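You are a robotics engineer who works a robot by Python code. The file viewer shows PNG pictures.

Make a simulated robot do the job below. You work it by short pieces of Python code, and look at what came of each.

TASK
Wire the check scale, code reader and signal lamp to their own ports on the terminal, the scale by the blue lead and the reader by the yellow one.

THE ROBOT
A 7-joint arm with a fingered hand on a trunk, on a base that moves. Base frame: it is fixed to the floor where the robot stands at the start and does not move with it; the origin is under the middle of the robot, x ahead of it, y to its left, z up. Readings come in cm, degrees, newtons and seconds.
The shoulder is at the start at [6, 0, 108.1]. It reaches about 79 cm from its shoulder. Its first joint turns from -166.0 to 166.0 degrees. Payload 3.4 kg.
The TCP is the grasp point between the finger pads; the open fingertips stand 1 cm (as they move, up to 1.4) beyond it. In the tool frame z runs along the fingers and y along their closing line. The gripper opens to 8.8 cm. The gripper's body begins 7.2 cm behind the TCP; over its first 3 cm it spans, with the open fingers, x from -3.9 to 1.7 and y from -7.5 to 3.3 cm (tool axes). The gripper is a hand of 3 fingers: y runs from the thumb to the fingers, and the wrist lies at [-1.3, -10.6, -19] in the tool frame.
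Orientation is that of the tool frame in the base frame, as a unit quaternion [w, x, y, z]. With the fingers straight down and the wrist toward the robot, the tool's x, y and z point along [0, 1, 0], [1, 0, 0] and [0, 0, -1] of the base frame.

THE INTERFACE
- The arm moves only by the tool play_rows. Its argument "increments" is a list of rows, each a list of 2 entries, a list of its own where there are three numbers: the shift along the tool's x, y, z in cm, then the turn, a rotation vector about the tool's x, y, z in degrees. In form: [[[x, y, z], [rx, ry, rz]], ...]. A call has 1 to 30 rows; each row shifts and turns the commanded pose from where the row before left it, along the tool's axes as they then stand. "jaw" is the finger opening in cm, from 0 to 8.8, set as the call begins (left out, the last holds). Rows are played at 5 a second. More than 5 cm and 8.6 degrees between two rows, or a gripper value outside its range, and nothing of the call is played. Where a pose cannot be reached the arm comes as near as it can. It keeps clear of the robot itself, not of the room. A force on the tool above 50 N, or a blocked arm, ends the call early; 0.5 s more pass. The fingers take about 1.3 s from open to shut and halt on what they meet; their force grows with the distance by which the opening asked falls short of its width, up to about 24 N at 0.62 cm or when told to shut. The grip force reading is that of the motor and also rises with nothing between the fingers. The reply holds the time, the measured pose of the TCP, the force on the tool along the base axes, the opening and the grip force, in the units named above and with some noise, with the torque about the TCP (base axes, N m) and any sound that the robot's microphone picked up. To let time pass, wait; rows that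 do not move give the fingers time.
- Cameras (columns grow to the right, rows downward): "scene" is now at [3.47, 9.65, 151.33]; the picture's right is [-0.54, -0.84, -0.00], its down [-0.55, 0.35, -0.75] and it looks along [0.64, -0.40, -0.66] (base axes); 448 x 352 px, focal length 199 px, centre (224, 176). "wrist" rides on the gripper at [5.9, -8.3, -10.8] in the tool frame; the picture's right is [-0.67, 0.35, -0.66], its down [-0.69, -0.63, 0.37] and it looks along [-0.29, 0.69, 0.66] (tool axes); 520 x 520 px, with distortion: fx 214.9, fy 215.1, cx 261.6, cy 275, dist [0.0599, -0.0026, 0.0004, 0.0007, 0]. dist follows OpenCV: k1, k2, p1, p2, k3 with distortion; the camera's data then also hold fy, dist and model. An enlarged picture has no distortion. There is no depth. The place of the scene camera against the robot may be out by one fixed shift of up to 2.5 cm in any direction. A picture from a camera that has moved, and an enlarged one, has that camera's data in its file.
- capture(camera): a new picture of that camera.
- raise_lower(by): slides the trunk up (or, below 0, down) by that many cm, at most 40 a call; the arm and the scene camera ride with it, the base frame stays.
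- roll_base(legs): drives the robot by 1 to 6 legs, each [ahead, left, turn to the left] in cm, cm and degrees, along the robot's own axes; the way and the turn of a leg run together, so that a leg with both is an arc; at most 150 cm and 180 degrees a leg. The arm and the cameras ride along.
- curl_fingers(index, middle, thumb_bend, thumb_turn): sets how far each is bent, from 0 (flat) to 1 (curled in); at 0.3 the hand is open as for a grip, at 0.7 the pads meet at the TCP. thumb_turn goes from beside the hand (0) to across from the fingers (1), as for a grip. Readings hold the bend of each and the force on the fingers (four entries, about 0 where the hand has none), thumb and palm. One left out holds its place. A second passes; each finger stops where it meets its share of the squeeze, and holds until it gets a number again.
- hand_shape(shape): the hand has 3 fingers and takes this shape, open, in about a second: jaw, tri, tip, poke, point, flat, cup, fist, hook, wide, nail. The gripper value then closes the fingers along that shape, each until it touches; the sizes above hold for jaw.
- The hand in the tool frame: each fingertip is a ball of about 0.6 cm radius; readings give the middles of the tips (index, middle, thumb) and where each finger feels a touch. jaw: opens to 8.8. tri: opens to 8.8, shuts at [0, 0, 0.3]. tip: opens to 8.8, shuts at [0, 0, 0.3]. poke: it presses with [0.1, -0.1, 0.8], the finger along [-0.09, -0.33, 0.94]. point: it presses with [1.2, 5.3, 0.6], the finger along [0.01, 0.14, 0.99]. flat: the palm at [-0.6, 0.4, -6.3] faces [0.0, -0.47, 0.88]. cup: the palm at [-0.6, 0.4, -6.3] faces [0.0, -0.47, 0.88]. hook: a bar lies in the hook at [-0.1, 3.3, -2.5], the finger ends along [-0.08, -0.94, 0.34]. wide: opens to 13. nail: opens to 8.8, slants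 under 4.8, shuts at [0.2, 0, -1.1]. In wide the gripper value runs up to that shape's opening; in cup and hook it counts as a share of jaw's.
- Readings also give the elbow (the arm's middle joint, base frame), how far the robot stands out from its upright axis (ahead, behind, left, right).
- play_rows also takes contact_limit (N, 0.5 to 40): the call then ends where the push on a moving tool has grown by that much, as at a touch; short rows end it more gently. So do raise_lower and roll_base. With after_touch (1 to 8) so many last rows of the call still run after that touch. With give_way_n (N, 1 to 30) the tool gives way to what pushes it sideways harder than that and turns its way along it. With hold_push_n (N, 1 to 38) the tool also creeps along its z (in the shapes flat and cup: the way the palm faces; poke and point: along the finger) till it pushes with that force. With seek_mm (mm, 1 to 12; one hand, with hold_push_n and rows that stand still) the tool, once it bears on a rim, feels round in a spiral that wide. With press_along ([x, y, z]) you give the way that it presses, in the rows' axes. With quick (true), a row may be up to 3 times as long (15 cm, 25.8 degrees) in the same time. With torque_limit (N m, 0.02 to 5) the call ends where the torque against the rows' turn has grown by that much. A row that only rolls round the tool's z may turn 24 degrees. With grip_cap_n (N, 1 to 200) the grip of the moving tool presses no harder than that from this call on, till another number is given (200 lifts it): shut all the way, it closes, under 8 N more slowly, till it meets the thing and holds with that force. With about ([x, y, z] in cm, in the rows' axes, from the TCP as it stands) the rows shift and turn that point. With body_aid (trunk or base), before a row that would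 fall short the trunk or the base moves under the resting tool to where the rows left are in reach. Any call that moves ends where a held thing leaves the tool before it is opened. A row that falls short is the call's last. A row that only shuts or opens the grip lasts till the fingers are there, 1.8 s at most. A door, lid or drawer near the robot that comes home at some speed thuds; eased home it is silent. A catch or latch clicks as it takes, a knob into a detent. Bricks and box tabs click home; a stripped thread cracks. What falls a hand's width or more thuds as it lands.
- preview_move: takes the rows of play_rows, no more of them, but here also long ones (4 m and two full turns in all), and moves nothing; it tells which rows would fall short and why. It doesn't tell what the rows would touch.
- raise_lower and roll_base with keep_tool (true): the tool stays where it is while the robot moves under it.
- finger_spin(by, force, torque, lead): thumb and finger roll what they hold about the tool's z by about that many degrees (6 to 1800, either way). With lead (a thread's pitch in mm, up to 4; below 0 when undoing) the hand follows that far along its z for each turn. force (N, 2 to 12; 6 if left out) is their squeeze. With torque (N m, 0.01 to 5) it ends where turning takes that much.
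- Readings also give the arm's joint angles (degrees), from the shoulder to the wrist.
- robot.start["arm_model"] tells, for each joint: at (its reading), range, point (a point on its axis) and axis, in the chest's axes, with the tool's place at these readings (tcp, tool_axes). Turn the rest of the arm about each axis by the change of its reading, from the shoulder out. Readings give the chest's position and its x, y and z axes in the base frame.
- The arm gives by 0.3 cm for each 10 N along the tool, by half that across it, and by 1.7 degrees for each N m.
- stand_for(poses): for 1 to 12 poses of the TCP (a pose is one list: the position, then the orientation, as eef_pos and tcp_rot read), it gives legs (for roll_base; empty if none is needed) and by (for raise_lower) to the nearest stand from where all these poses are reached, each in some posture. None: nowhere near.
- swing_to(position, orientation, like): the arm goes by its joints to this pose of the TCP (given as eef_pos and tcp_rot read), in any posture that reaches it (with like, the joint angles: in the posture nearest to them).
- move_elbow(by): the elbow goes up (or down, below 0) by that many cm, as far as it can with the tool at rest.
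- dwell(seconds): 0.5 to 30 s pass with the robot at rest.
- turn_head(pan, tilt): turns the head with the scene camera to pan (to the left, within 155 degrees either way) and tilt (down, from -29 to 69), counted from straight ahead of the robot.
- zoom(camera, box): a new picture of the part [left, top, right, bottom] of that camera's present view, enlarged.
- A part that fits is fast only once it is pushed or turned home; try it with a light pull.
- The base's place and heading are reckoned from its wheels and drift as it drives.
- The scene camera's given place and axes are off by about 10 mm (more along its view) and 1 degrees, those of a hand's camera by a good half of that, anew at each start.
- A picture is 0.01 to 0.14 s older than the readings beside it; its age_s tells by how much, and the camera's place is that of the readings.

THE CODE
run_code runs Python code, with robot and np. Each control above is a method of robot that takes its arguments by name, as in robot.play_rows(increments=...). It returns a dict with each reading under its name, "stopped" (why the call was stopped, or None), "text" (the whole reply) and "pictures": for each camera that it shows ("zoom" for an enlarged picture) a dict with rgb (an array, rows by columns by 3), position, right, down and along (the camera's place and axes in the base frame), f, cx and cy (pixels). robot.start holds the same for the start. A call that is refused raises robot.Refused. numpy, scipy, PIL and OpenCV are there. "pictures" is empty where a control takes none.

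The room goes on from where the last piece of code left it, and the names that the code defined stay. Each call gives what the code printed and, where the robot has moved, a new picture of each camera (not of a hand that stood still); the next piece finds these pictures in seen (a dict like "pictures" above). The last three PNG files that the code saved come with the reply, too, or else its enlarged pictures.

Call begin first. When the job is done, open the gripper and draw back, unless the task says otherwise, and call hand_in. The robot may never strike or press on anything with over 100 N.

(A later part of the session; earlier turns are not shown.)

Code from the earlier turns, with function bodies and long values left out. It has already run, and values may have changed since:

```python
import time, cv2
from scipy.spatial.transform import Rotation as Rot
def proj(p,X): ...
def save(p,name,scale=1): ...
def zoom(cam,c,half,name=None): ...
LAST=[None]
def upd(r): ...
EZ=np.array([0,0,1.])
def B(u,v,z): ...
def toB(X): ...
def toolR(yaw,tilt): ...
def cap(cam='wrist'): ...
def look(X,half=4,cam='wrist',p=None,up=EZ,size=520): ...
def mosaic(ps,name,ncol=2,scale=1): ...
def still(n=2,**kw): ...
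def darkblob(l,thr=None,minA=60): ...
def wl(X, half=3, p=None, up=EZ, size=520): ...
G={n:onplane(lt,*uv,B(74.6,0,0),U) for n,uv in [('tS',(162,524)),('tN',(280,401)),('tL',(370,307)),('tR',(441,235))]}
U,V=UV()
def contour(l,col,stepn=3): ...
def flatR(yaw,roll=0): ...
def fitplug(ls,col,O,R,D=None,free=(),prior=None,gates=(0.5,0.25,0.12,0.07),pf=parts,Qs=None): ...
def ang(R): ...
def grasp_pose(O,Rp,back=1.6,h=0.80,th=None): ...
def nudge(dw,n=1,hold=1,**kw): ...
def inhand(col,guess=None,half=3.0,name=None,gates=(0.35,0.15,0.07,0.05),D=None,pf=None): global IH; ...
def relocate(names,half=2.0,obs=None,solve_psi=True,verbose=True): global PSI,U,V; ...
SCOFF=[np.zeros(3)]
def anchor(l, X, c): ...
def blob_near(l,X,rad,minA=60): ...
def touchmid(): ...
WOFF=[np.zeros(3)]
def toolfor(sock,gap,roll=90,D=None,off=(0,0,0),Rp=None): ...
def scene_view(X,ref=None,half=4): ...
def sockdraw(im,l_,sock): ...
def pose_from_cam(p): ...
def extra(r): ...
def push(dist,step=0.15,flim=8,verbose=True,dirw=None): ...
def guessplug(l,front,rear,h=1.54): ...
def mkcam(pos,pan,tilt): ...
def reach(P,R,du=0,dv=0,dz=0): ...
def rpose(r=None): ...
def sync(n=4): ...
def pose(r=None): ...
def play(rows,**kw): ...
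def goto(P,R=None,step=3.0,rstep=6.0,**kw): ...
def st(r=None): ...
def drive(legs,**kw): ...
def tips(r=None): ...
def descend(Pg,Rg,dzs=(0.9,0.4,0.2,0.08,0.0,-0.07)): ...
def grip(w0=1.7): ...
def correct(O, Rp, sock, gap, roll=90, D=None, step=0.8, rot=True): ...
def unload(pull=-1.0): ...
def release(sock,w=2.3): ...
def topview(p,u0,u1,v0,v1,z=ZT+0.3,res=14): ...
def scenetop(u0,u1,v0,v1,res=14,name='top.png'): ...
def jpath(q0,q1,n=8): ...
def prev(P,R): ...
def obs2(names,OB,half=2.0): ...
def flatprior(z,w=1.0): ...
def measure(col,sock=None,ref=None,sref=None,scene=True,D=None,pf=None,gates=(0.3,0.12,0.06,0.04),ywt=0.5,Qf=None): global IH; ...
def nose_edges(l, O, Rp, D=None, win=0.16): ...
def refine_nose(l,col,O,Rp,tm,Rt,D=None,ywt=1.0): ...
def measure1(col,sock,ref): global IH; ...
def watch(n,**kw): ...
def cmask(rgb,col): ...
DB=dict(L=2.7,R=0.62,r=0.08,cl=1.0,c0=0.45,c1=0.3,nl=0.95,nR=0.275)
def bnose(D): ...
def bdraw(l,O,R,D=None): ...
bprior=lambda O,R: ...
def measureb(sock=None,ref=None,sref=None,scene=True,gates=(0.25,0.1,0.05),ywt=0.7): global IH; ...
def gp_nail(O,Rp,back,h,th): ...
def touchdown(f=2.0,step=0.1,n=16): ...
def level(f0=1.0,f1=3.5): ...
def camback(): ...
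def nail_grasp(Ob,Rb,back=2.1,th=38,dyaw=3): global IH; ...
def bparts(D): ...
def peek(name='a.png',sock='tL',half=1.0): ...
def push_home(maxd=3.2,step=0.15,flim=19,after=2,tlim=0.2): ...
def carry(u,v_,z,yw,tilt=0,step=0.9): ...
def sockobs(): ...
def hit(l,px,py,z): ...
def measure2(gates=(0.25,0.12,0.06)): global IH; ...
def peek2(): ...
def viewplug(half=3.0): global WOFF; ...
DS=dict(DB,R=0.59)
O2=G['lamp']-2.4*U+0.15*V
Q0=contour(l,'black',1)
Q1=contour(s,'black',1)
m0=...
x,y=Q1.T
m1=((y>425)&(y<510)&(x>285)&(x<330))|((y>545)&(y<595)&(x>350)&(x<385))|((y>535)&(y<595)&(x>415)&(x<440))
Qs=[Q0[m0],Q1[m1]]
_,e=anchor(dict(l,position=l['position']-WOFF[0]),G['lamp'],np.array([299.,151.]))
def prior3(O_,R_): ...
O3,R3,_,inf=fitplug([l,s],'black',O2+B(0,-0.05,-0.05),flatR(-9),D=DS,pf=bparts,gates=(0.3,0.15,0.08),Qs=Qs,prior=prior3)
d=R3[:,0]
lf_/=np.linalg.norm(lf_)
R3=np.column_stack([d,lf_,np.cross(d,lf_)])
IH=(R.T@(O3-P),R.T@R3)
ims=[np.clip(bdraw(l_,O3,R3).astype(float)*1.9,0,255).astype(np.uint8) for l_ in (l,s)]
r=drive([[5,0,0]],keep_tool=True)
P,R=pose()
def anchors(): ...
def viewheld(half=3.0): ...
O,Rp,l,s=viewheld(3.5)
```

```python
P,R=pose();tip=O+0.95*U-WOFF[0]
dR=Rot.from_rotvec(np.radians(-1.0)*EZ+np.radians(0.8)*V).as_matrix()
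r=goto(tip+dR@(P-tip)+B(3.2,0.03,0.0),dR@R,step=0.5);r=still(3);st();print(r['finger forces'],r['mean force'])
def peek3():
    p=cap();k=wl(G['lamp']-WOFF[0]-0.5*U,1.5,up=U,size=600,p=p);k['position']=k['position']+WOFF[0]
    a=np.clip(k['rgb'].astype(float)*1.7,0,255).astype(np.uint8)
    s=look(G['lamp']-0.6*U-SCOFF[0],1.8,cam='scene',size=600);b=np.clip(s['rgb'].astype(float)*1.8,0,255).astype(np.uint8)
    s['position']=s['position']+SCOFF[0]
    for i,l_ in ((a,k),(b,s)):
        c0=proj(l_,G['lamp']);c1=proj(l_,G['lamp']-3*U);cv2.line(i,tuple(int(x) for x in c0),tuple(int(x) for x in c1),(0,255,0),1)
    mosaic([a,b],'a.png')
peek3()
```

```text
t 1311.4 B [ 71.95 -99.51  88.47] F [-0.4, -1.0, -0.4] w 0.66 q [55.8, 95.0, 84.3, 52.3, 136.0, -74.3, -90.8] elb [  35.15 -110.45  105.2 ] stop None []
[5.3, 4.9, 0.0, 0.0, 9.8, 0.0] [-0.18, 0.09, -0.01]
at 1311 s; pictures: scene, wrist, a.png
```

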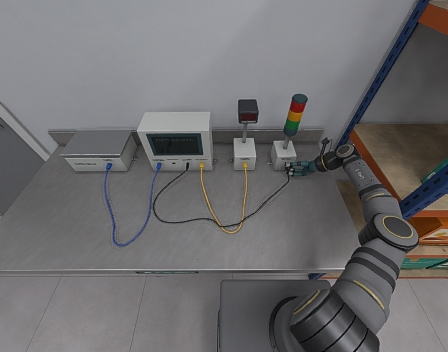

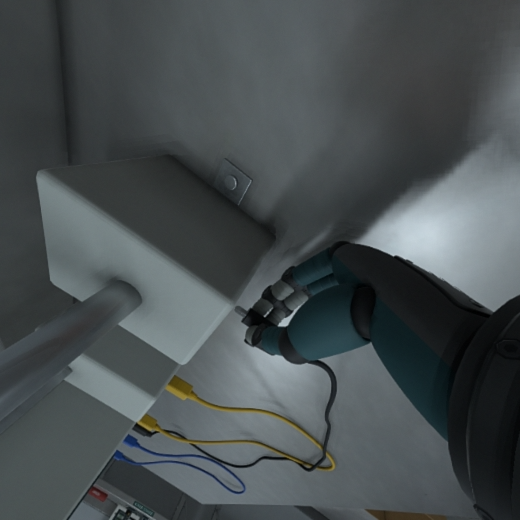

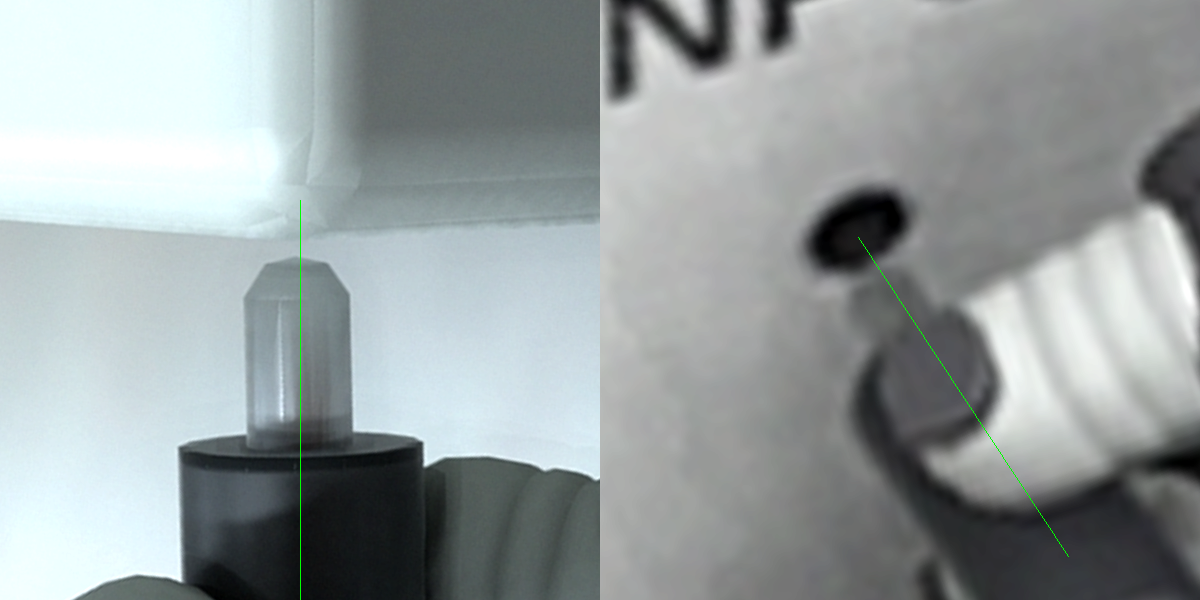

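```python
r=nudge(B(0.1,-0.06,0.05),1,hold=2)
def push3(n,step=0.12,flim=8,lat=3.5,after=1):
    snap=None
    for i in range(n):
        r=nudge(U*step,hold=2)
        if r['stopped'] or 'mean force' not in r: print('stopped',r['stopped']);break
        F=toB(np.array(r['mean force']));ex=extra(r);ft=r['fingertips'];gap=ft[0][1]-ft[2][1]
        print(round((i+1)*step,2),toB(rpose()[0]),F,[r['finger forces'][k] for k in(0,1,4)],round(gap,2),r.get('touch'),ex)
        if snap is not None: snap+=1
        elif any('snap' in e or 'click' in e for e in ex): snap=0
        if (snap is not None and snap>=after) or -F[0]>flim or np.hypot(F[1],F[2])>lat or gap<1.7: break
    return snap is not None
push3(9,flim=6)
peek3()
```

```text
0.12 [ 72.4  -99.61  88.47] [ 0.26  0.3  -0.5 ] [5.1, 5.0, 10.0] 1.93 [[0.37, 0.54, 0.38], [-0.89, 0.53, 0.19], [-0.11, -0.65, 0.28]] []
0.24 [ 72.46 -99.65  88.58] [-0.41  0.06  0.08] [5.9, 4.1, 9.8] 1.9 [[0.48, 0.59, 0.46], [-0.89, 0.49, 0.37], [-0.02, -0.59, 0.27]] []
0.36 [ 72.45 -99.67  88.47] [-1.4  -0.25  0.01] [6.2, 4.0, 9.7] 1.9 [[0.54, 0.55, 0.35], [-0.87, 0.56, 0.3], [-0.03, -0.61, 0.35]] []
0.48 [ 72.5  -99.68  88.46] [-2.44 -0.03 -0.52] [6.0, 4.3, 10.0] 1.9 [[0.46, 0.53, 0.41], [-0.89, 0.59, 0.3], [-0.04, -0.65, 0.3]] []
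0.6 [ 72.61 -99.62  88.57] [-3.08 -0.    0.07] [6.6, 4.2, 9.7] 1.92 [[0.48, 0.59, 0.46], [-0.9, 0.54, 0.39], [-0.04, -0.64, 0.34]] []
0.72 [ 72.87 -99.66  88.56] [-4.58 -0.29  0.06] [6.1, 4.5, 9.8] 1.97 [[0.53, 0.64, 0.34], [-0.89, 0.57, 0.34], [-0.05, -0.57, 0.28]] []
0.84 [ 72.8  -99.63  88.4 ] [-5.64 -0.57  0.01] [6.2, 4.8, 10.1] 1.88 [[0.48, 0.6, 0.36], [-0.87, 0.57, 0.3], [-0.05, -0.54, 0.25]] []
0.96 [ 73.03 -99.76  88.55] [-6.68 -0.56 -0.16] [6.5, 4.9, 10.3] 1.88 [[0.48, 0.65, 0.43], [-1.02, 0.51, 0.22], [-0.13, -0.6, 0.3]] []
at 1318 s; pictures: scene, wrist, a.png
```

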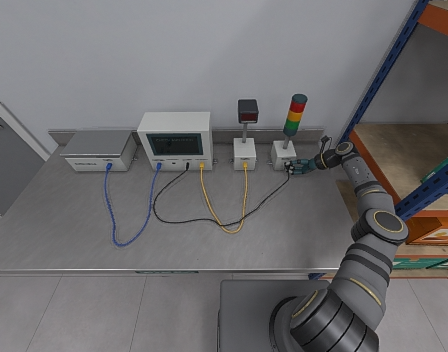

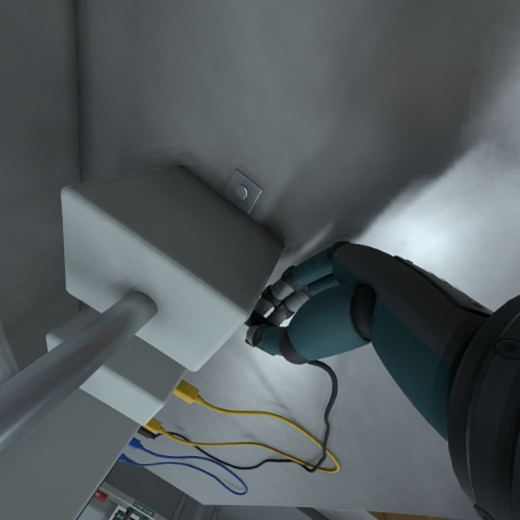

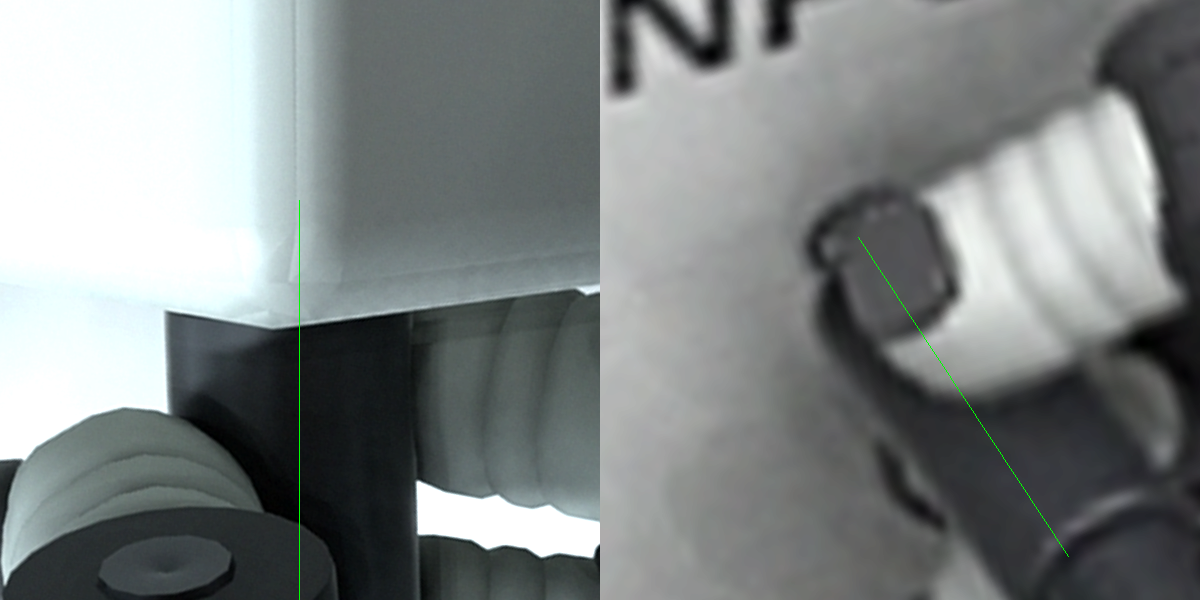

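```python
r=still(4,grip_cap_n=14);print(r['finger forces'],r['fingertips'],toB(np.array(r['mean force'])))
ok=push3(12,flim=15,lat=4);print('snap',ok)
peek3()
```

```text
[8.3, 5.5, 0.0, 0.1, 12.5, 0.0] [[0.55, 0.83, 0.26], [-1.14, 0.89, 0.44], [-0.06, -1.05, 0.23]] [-7.45 -0.41 -0.04]
0.12 [ 73.08 -99.74  88.53] [-8.55 -1.34 -0.13] [8.6, 5.6, 12.6] 1.88 [[0.56, 0.56, 0.41], [-1.07, 0.61, 0.4], [-0.08, -0.58, 0.35]] []
0.24 [ 73.25 -99.79  88.57] [-10.07  -0.66  -0.09] [8.2, 6.1, 12.7] 1.83 [[0.6, 0.67, 0.37], [-0.95, 0.58, 0.35], [-0.19, -0.62, 0.34]] []
0.36 [ 73.28 -99.78  88.57] [-12.01  -0.3    0.07] [8.5, 6.3, 13.0] 1.88 [[0.62, 0.7, 0.43], [-0.88, 0.6, 0.36], [-0.13, -0.62, 0.29]] []
0.48 [ 73.47 -99.73  88.61] [-11.7   -0.61   0.22] [9.2, 6.4, 13.3] 1.91 [[0.62, 0.62, 0.35], [-0.83, 0.53, 0.28], [-0.06, -0.69, 0.34]] ['heard: snap']
0.6 [ 73.51 -99.73  88.62] [-11.42  -1.37   0.07] [11.3, 6.5, 13.1] 1.91 [[0.63, 0.73, 0.48], [-0.77, 0.46, 0.33], [-0.1, -0.57, 0.3]] []
snap True
at 1323 s; pictures: scene, wrist, a.png
```

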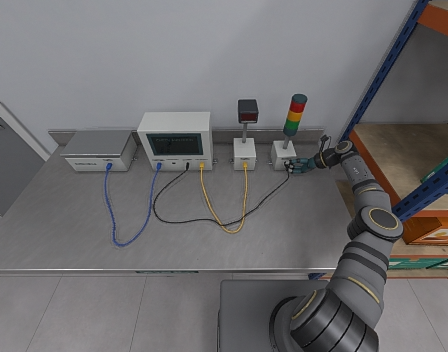

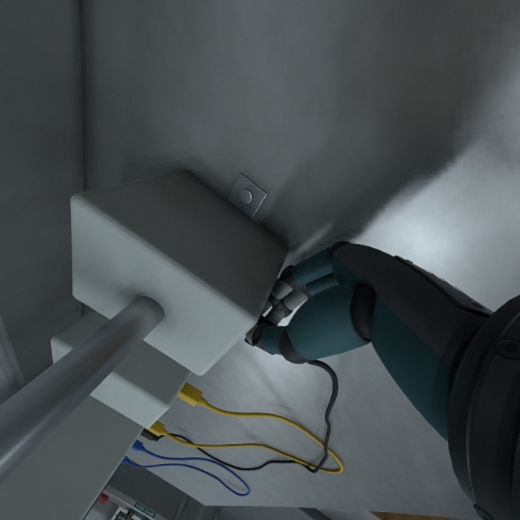

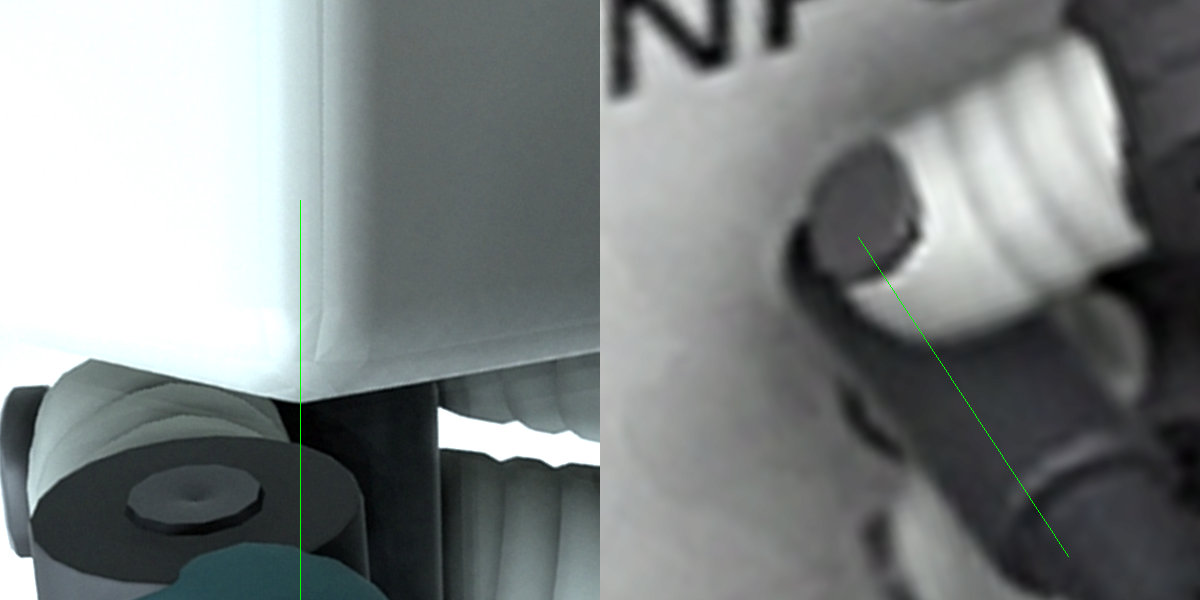

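```python
push3(1,flim=15,lat=4)
for i in range(16):
    r=nudge(-0.12*U,hold=2);F=toB(np.array(r['mean force']));print(' back',toB(rpose()[0])[0],F,extra(r))
    if F[0]>1.8: break
r=nudge(0.15*U,hold=2);print(toB(np.array(r['mean force'])))
r=still(7,jaw=2.5);print(r['finger forces'],toB(np.array(r['mean force'])),r['width'])
P,R=pose();sd=R[:,2]-U*(R[:,2]@U);sd/=np.linalg.norm(sd)
r=nudge(-0.4*U-1.0*sd,3,contact_limit=4);r=nudge(-1.6*U-3.0*sd,5,contact_limit=4);r=nudge(-2*U+1*EZ-1*sd,3);st()
l=wl(G['lamp']-1.2*U,3,up=U,size=600);s=scene_view(G['lamp']-1.2*U,None,half=3)
mosaic([np.clip(i['rgb'].astype(float)*1.7,0,255).astype(np.uint8) for i in (l,s)],'a.png')
```

```text
0.12 [ 73.53 -99.7   88.63] [-15.02  -0.86   0.42] [13.6, 6.5, 12.9] 1.91 [[0.8, 0.7, 0.64], [-0.79, 0.46, 0.22], [0.02, -0.63, 0.29]] []
 back 73.5094742715157 [-11.23  -0.81   0.48] []
 back 73.47770248943347 [-8.89 -0.33 -0.4 ] []
 back 73.42370249632843 [-6.01 -0.9   0.66] []
 back 73.41470249747759 [-4.81 -0.12 -0.26] []
 back 73.35961535995538 [-2.08 -1.01  0.26] []
 back 73.35961535995538 [1.29 0.1  0.08] []
 back 73.30984358017146 [5.11 0.2  0.41] []
[ 4.12 -0.76  0.92]
[0.0, 0.0, 0.1, 0.0, 0.0, 0.0] [ 0.34  0.01 -0.37] 2.36
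t 1338.0 B [  69.08 -104.56   90.16] F [0.1, 0.2, 0.3] w 2.36 q [62.1, 93.5, 85.3, 52.5, 136.4, -80.1, -93.8] elb [  33.05 -112.41  105.83] stop None []
at 1338 s; pictures: scene, wrist, a.png
```

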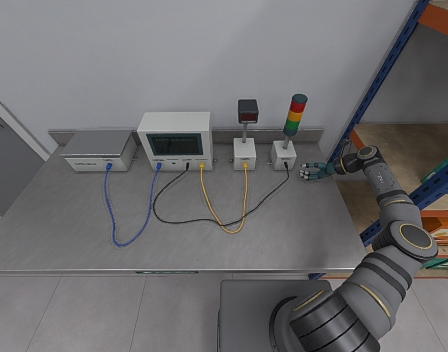

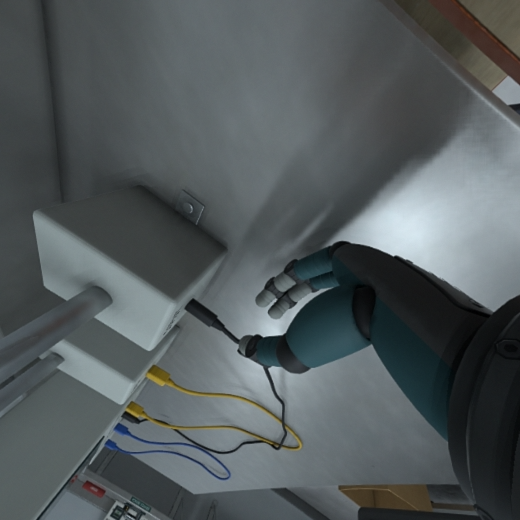

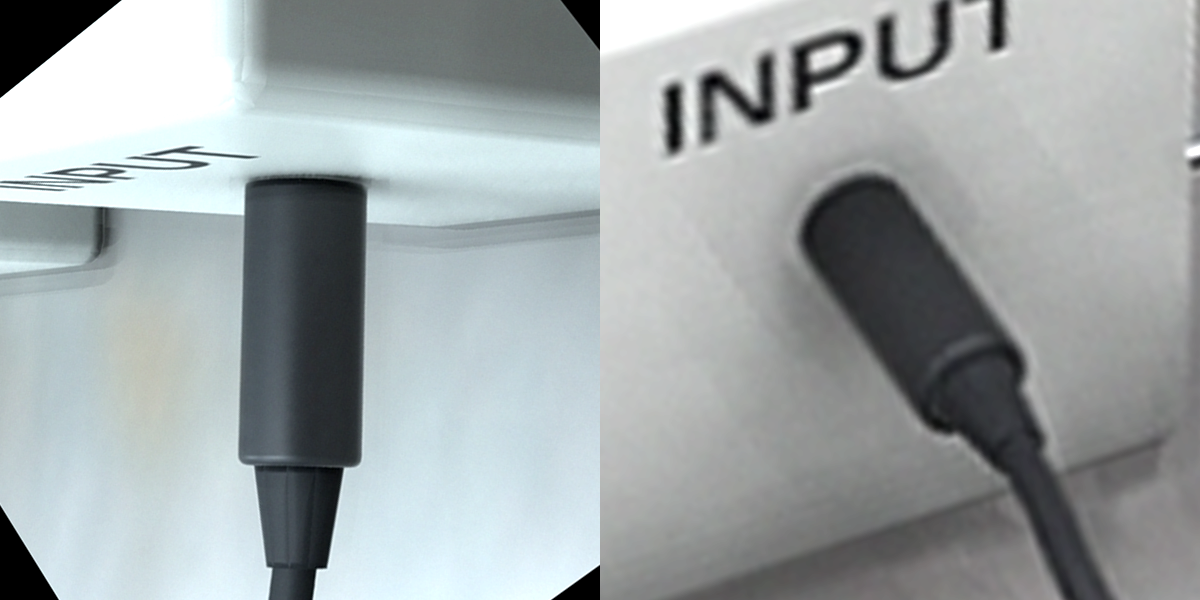

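```python
r=goto(pose()[0]+B(-6,0,6),step=1.5)
r=goto(B(62,-98,98),toolR(12,38),step=1.5,rstep=5);st()
ims=[]
def chk(n,half=3.2):
    l=wl(G[n]-1.0*U,half,up=EZ,size=500);im=l['rgb'].astype(float);im=np.clip(im*200/np.percentile(im,85),0,255).astype(np.uint8);ims.append(im)
chk('lamp')
r=drive([[-2,18,0]]);r=goto(pose()[0]+2*U);chk('reader')
r=drive([[0,20,0]]);chk('tR');chk('tL')
r=drive([[0,14,0]]);chk('tS')
l=wl(G['tN']-3*V+1*EZ,14,up=EZ,size=800);save(l['rgb'],'b.png')
r=drive([[0,21,0]]);chk('scale');st()
save(np.vstack([np.hstack(ims[:3]),np.hstack(ims[3:])]),'a.png')
```

```text
t 1343.7 B [ 62.04 -97.94  98.03] F [0.5, 0.2, 0.2] w 2.36 q [72.4, 31.6, 80.8, 131.8, 73.9, -56.0, -11.9] elb [  25.15 -103.59  129.67] stop None []
base [2.73, -73.56, -5.8] [  9.92 -73.06 107.88] None []
base [5.17, -53.44, -6.2] [ 10.07 -52.67 107.91] None []
base [6.53, -39.42, -5.9] [ 10.16 -38.66 107.94] None []
base [8.56, -18.47, -5.5] [ 10.17 -17.46 107.97] None []
t 1356.3 B [ 62.41 -24.29  98.01] F [-0.9, 0.7, -0.2] w 2.36 q [66.9, 33.9, 76.3, 127.2, 73.8, -56.9, -13.8] elb [ 25.11 -30.05 129.02] stop None []
at 1356 s; pictures: scene, wrist, b.png, a.png
```

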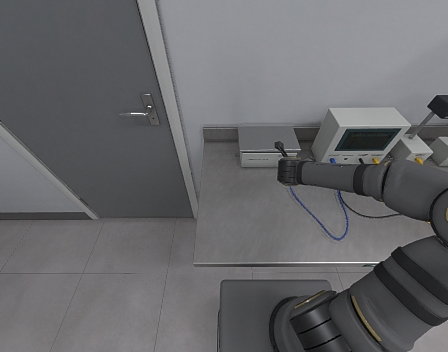

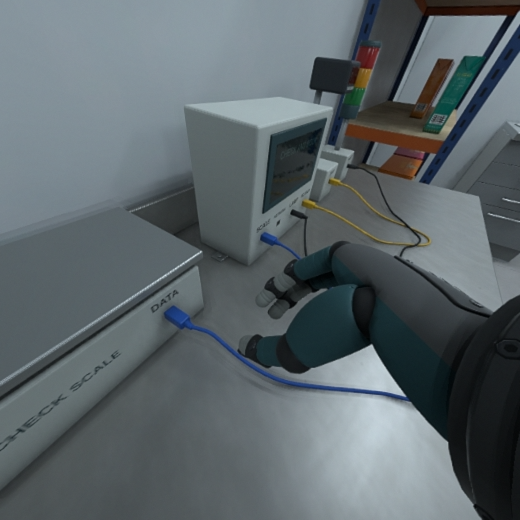

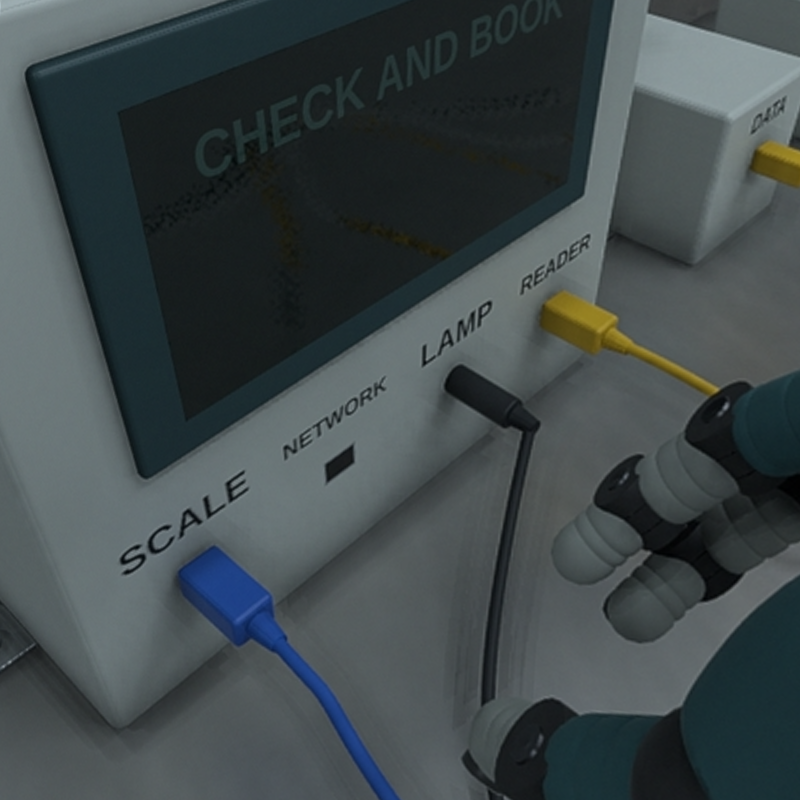

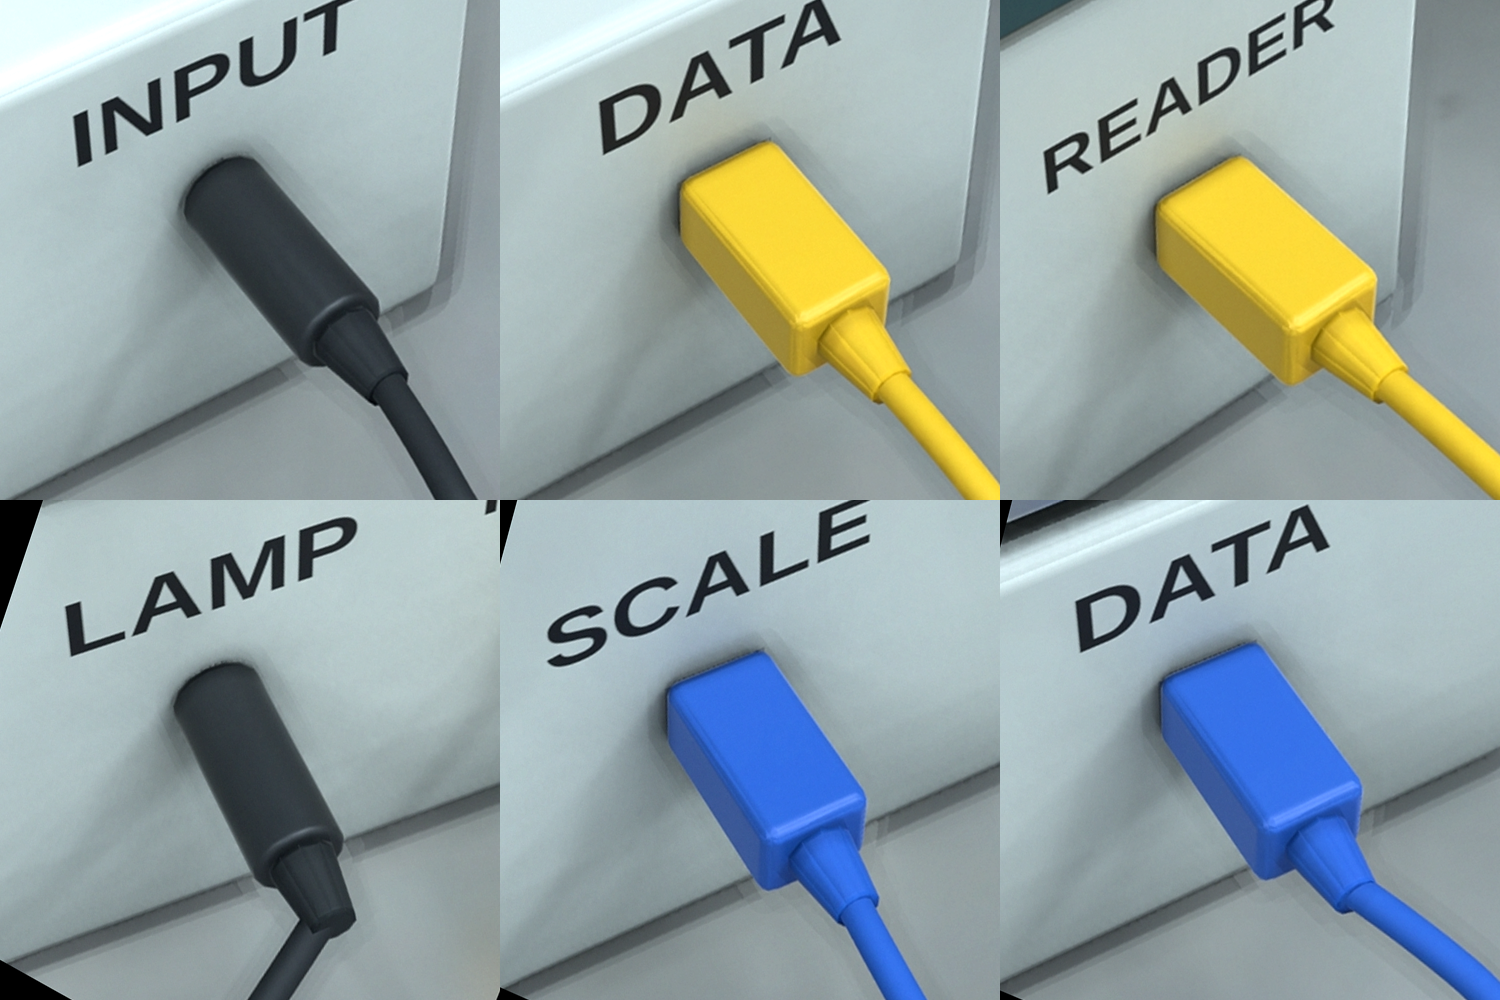

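```python
r=goto(pose()[0]+5*EZ,step=2,jaw=8.8,grip_cap_n=200)
r=drive([[-28,0,0]]);r=drive([[0,-42,0]])
r=goto(pose()[0]+B(0,-18,-2),step=2.5)
robot.turn_head(pan=0,tilt=38);r=upd(robot.dwell(seconds=2));st()
p=cap('scene');z=zoom('scene',proj(p,B(62,-60,88)),115);save(cv2.resize(z['rgb'],None,fx=2.2,fy=2.2,interpolation=cv2.INTER_CUBIC),'a.png')
```

```text
base [-19.66, -15.35, -5.9] [-18.24 -17.3  108.  ] None []
base [-24.33, -58.01, -5.9] [-18.62 -59.97 107.96] None []
t 1370.2 B [ 33.46 -84.74 100.94] F [-0.3, -1.2, 0.1] w 8.24 q [90.9, 38.3, 75.2, 115.4, 75.0, -36.8, -40.7] elb [ -9.46 -77.01 127.74] stop None []
at 1370 s; pictures: scene, wrist, a.png
```

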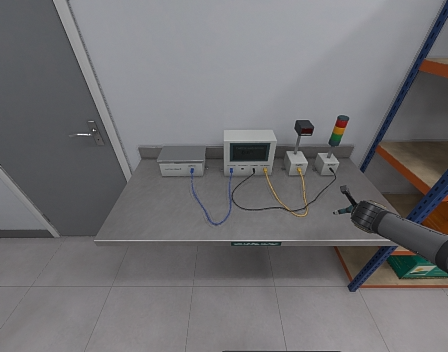

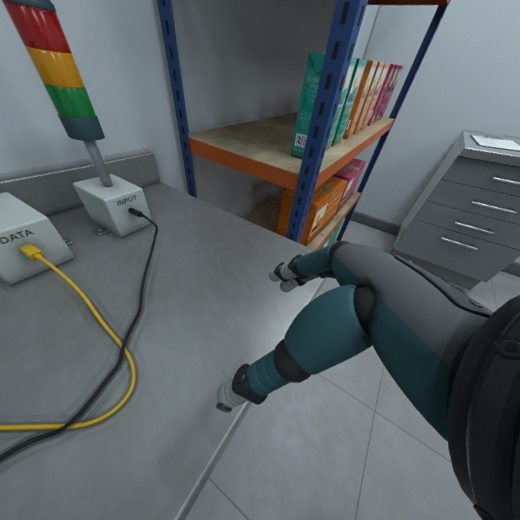

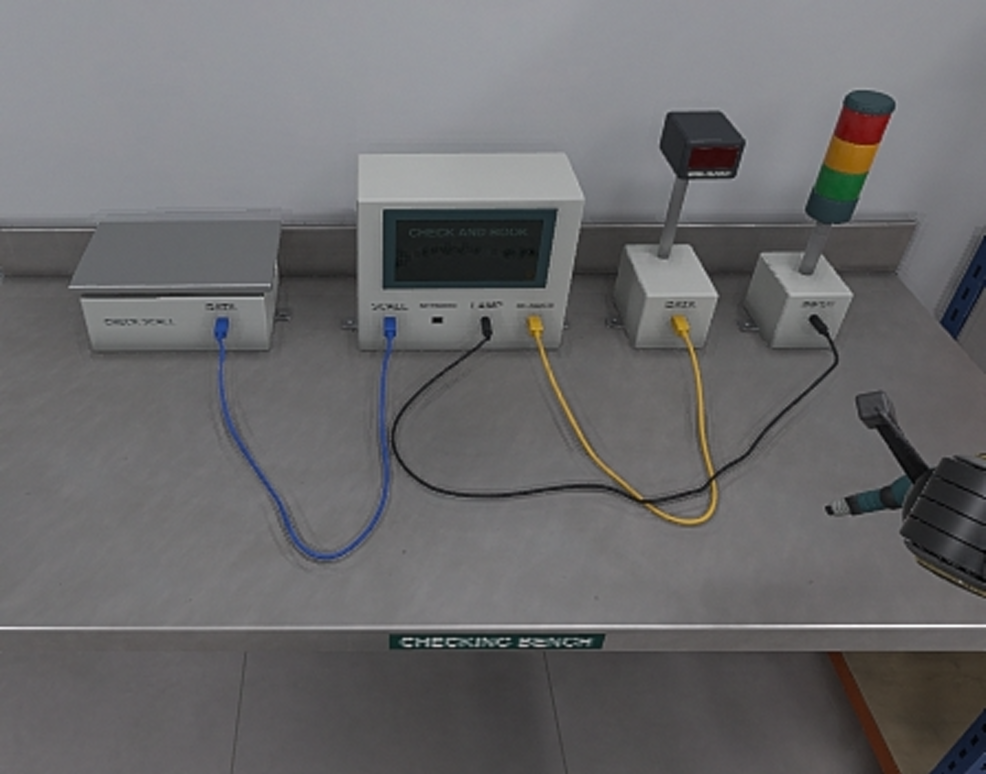

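Request:
hand_in()

```text
Handed in.
```

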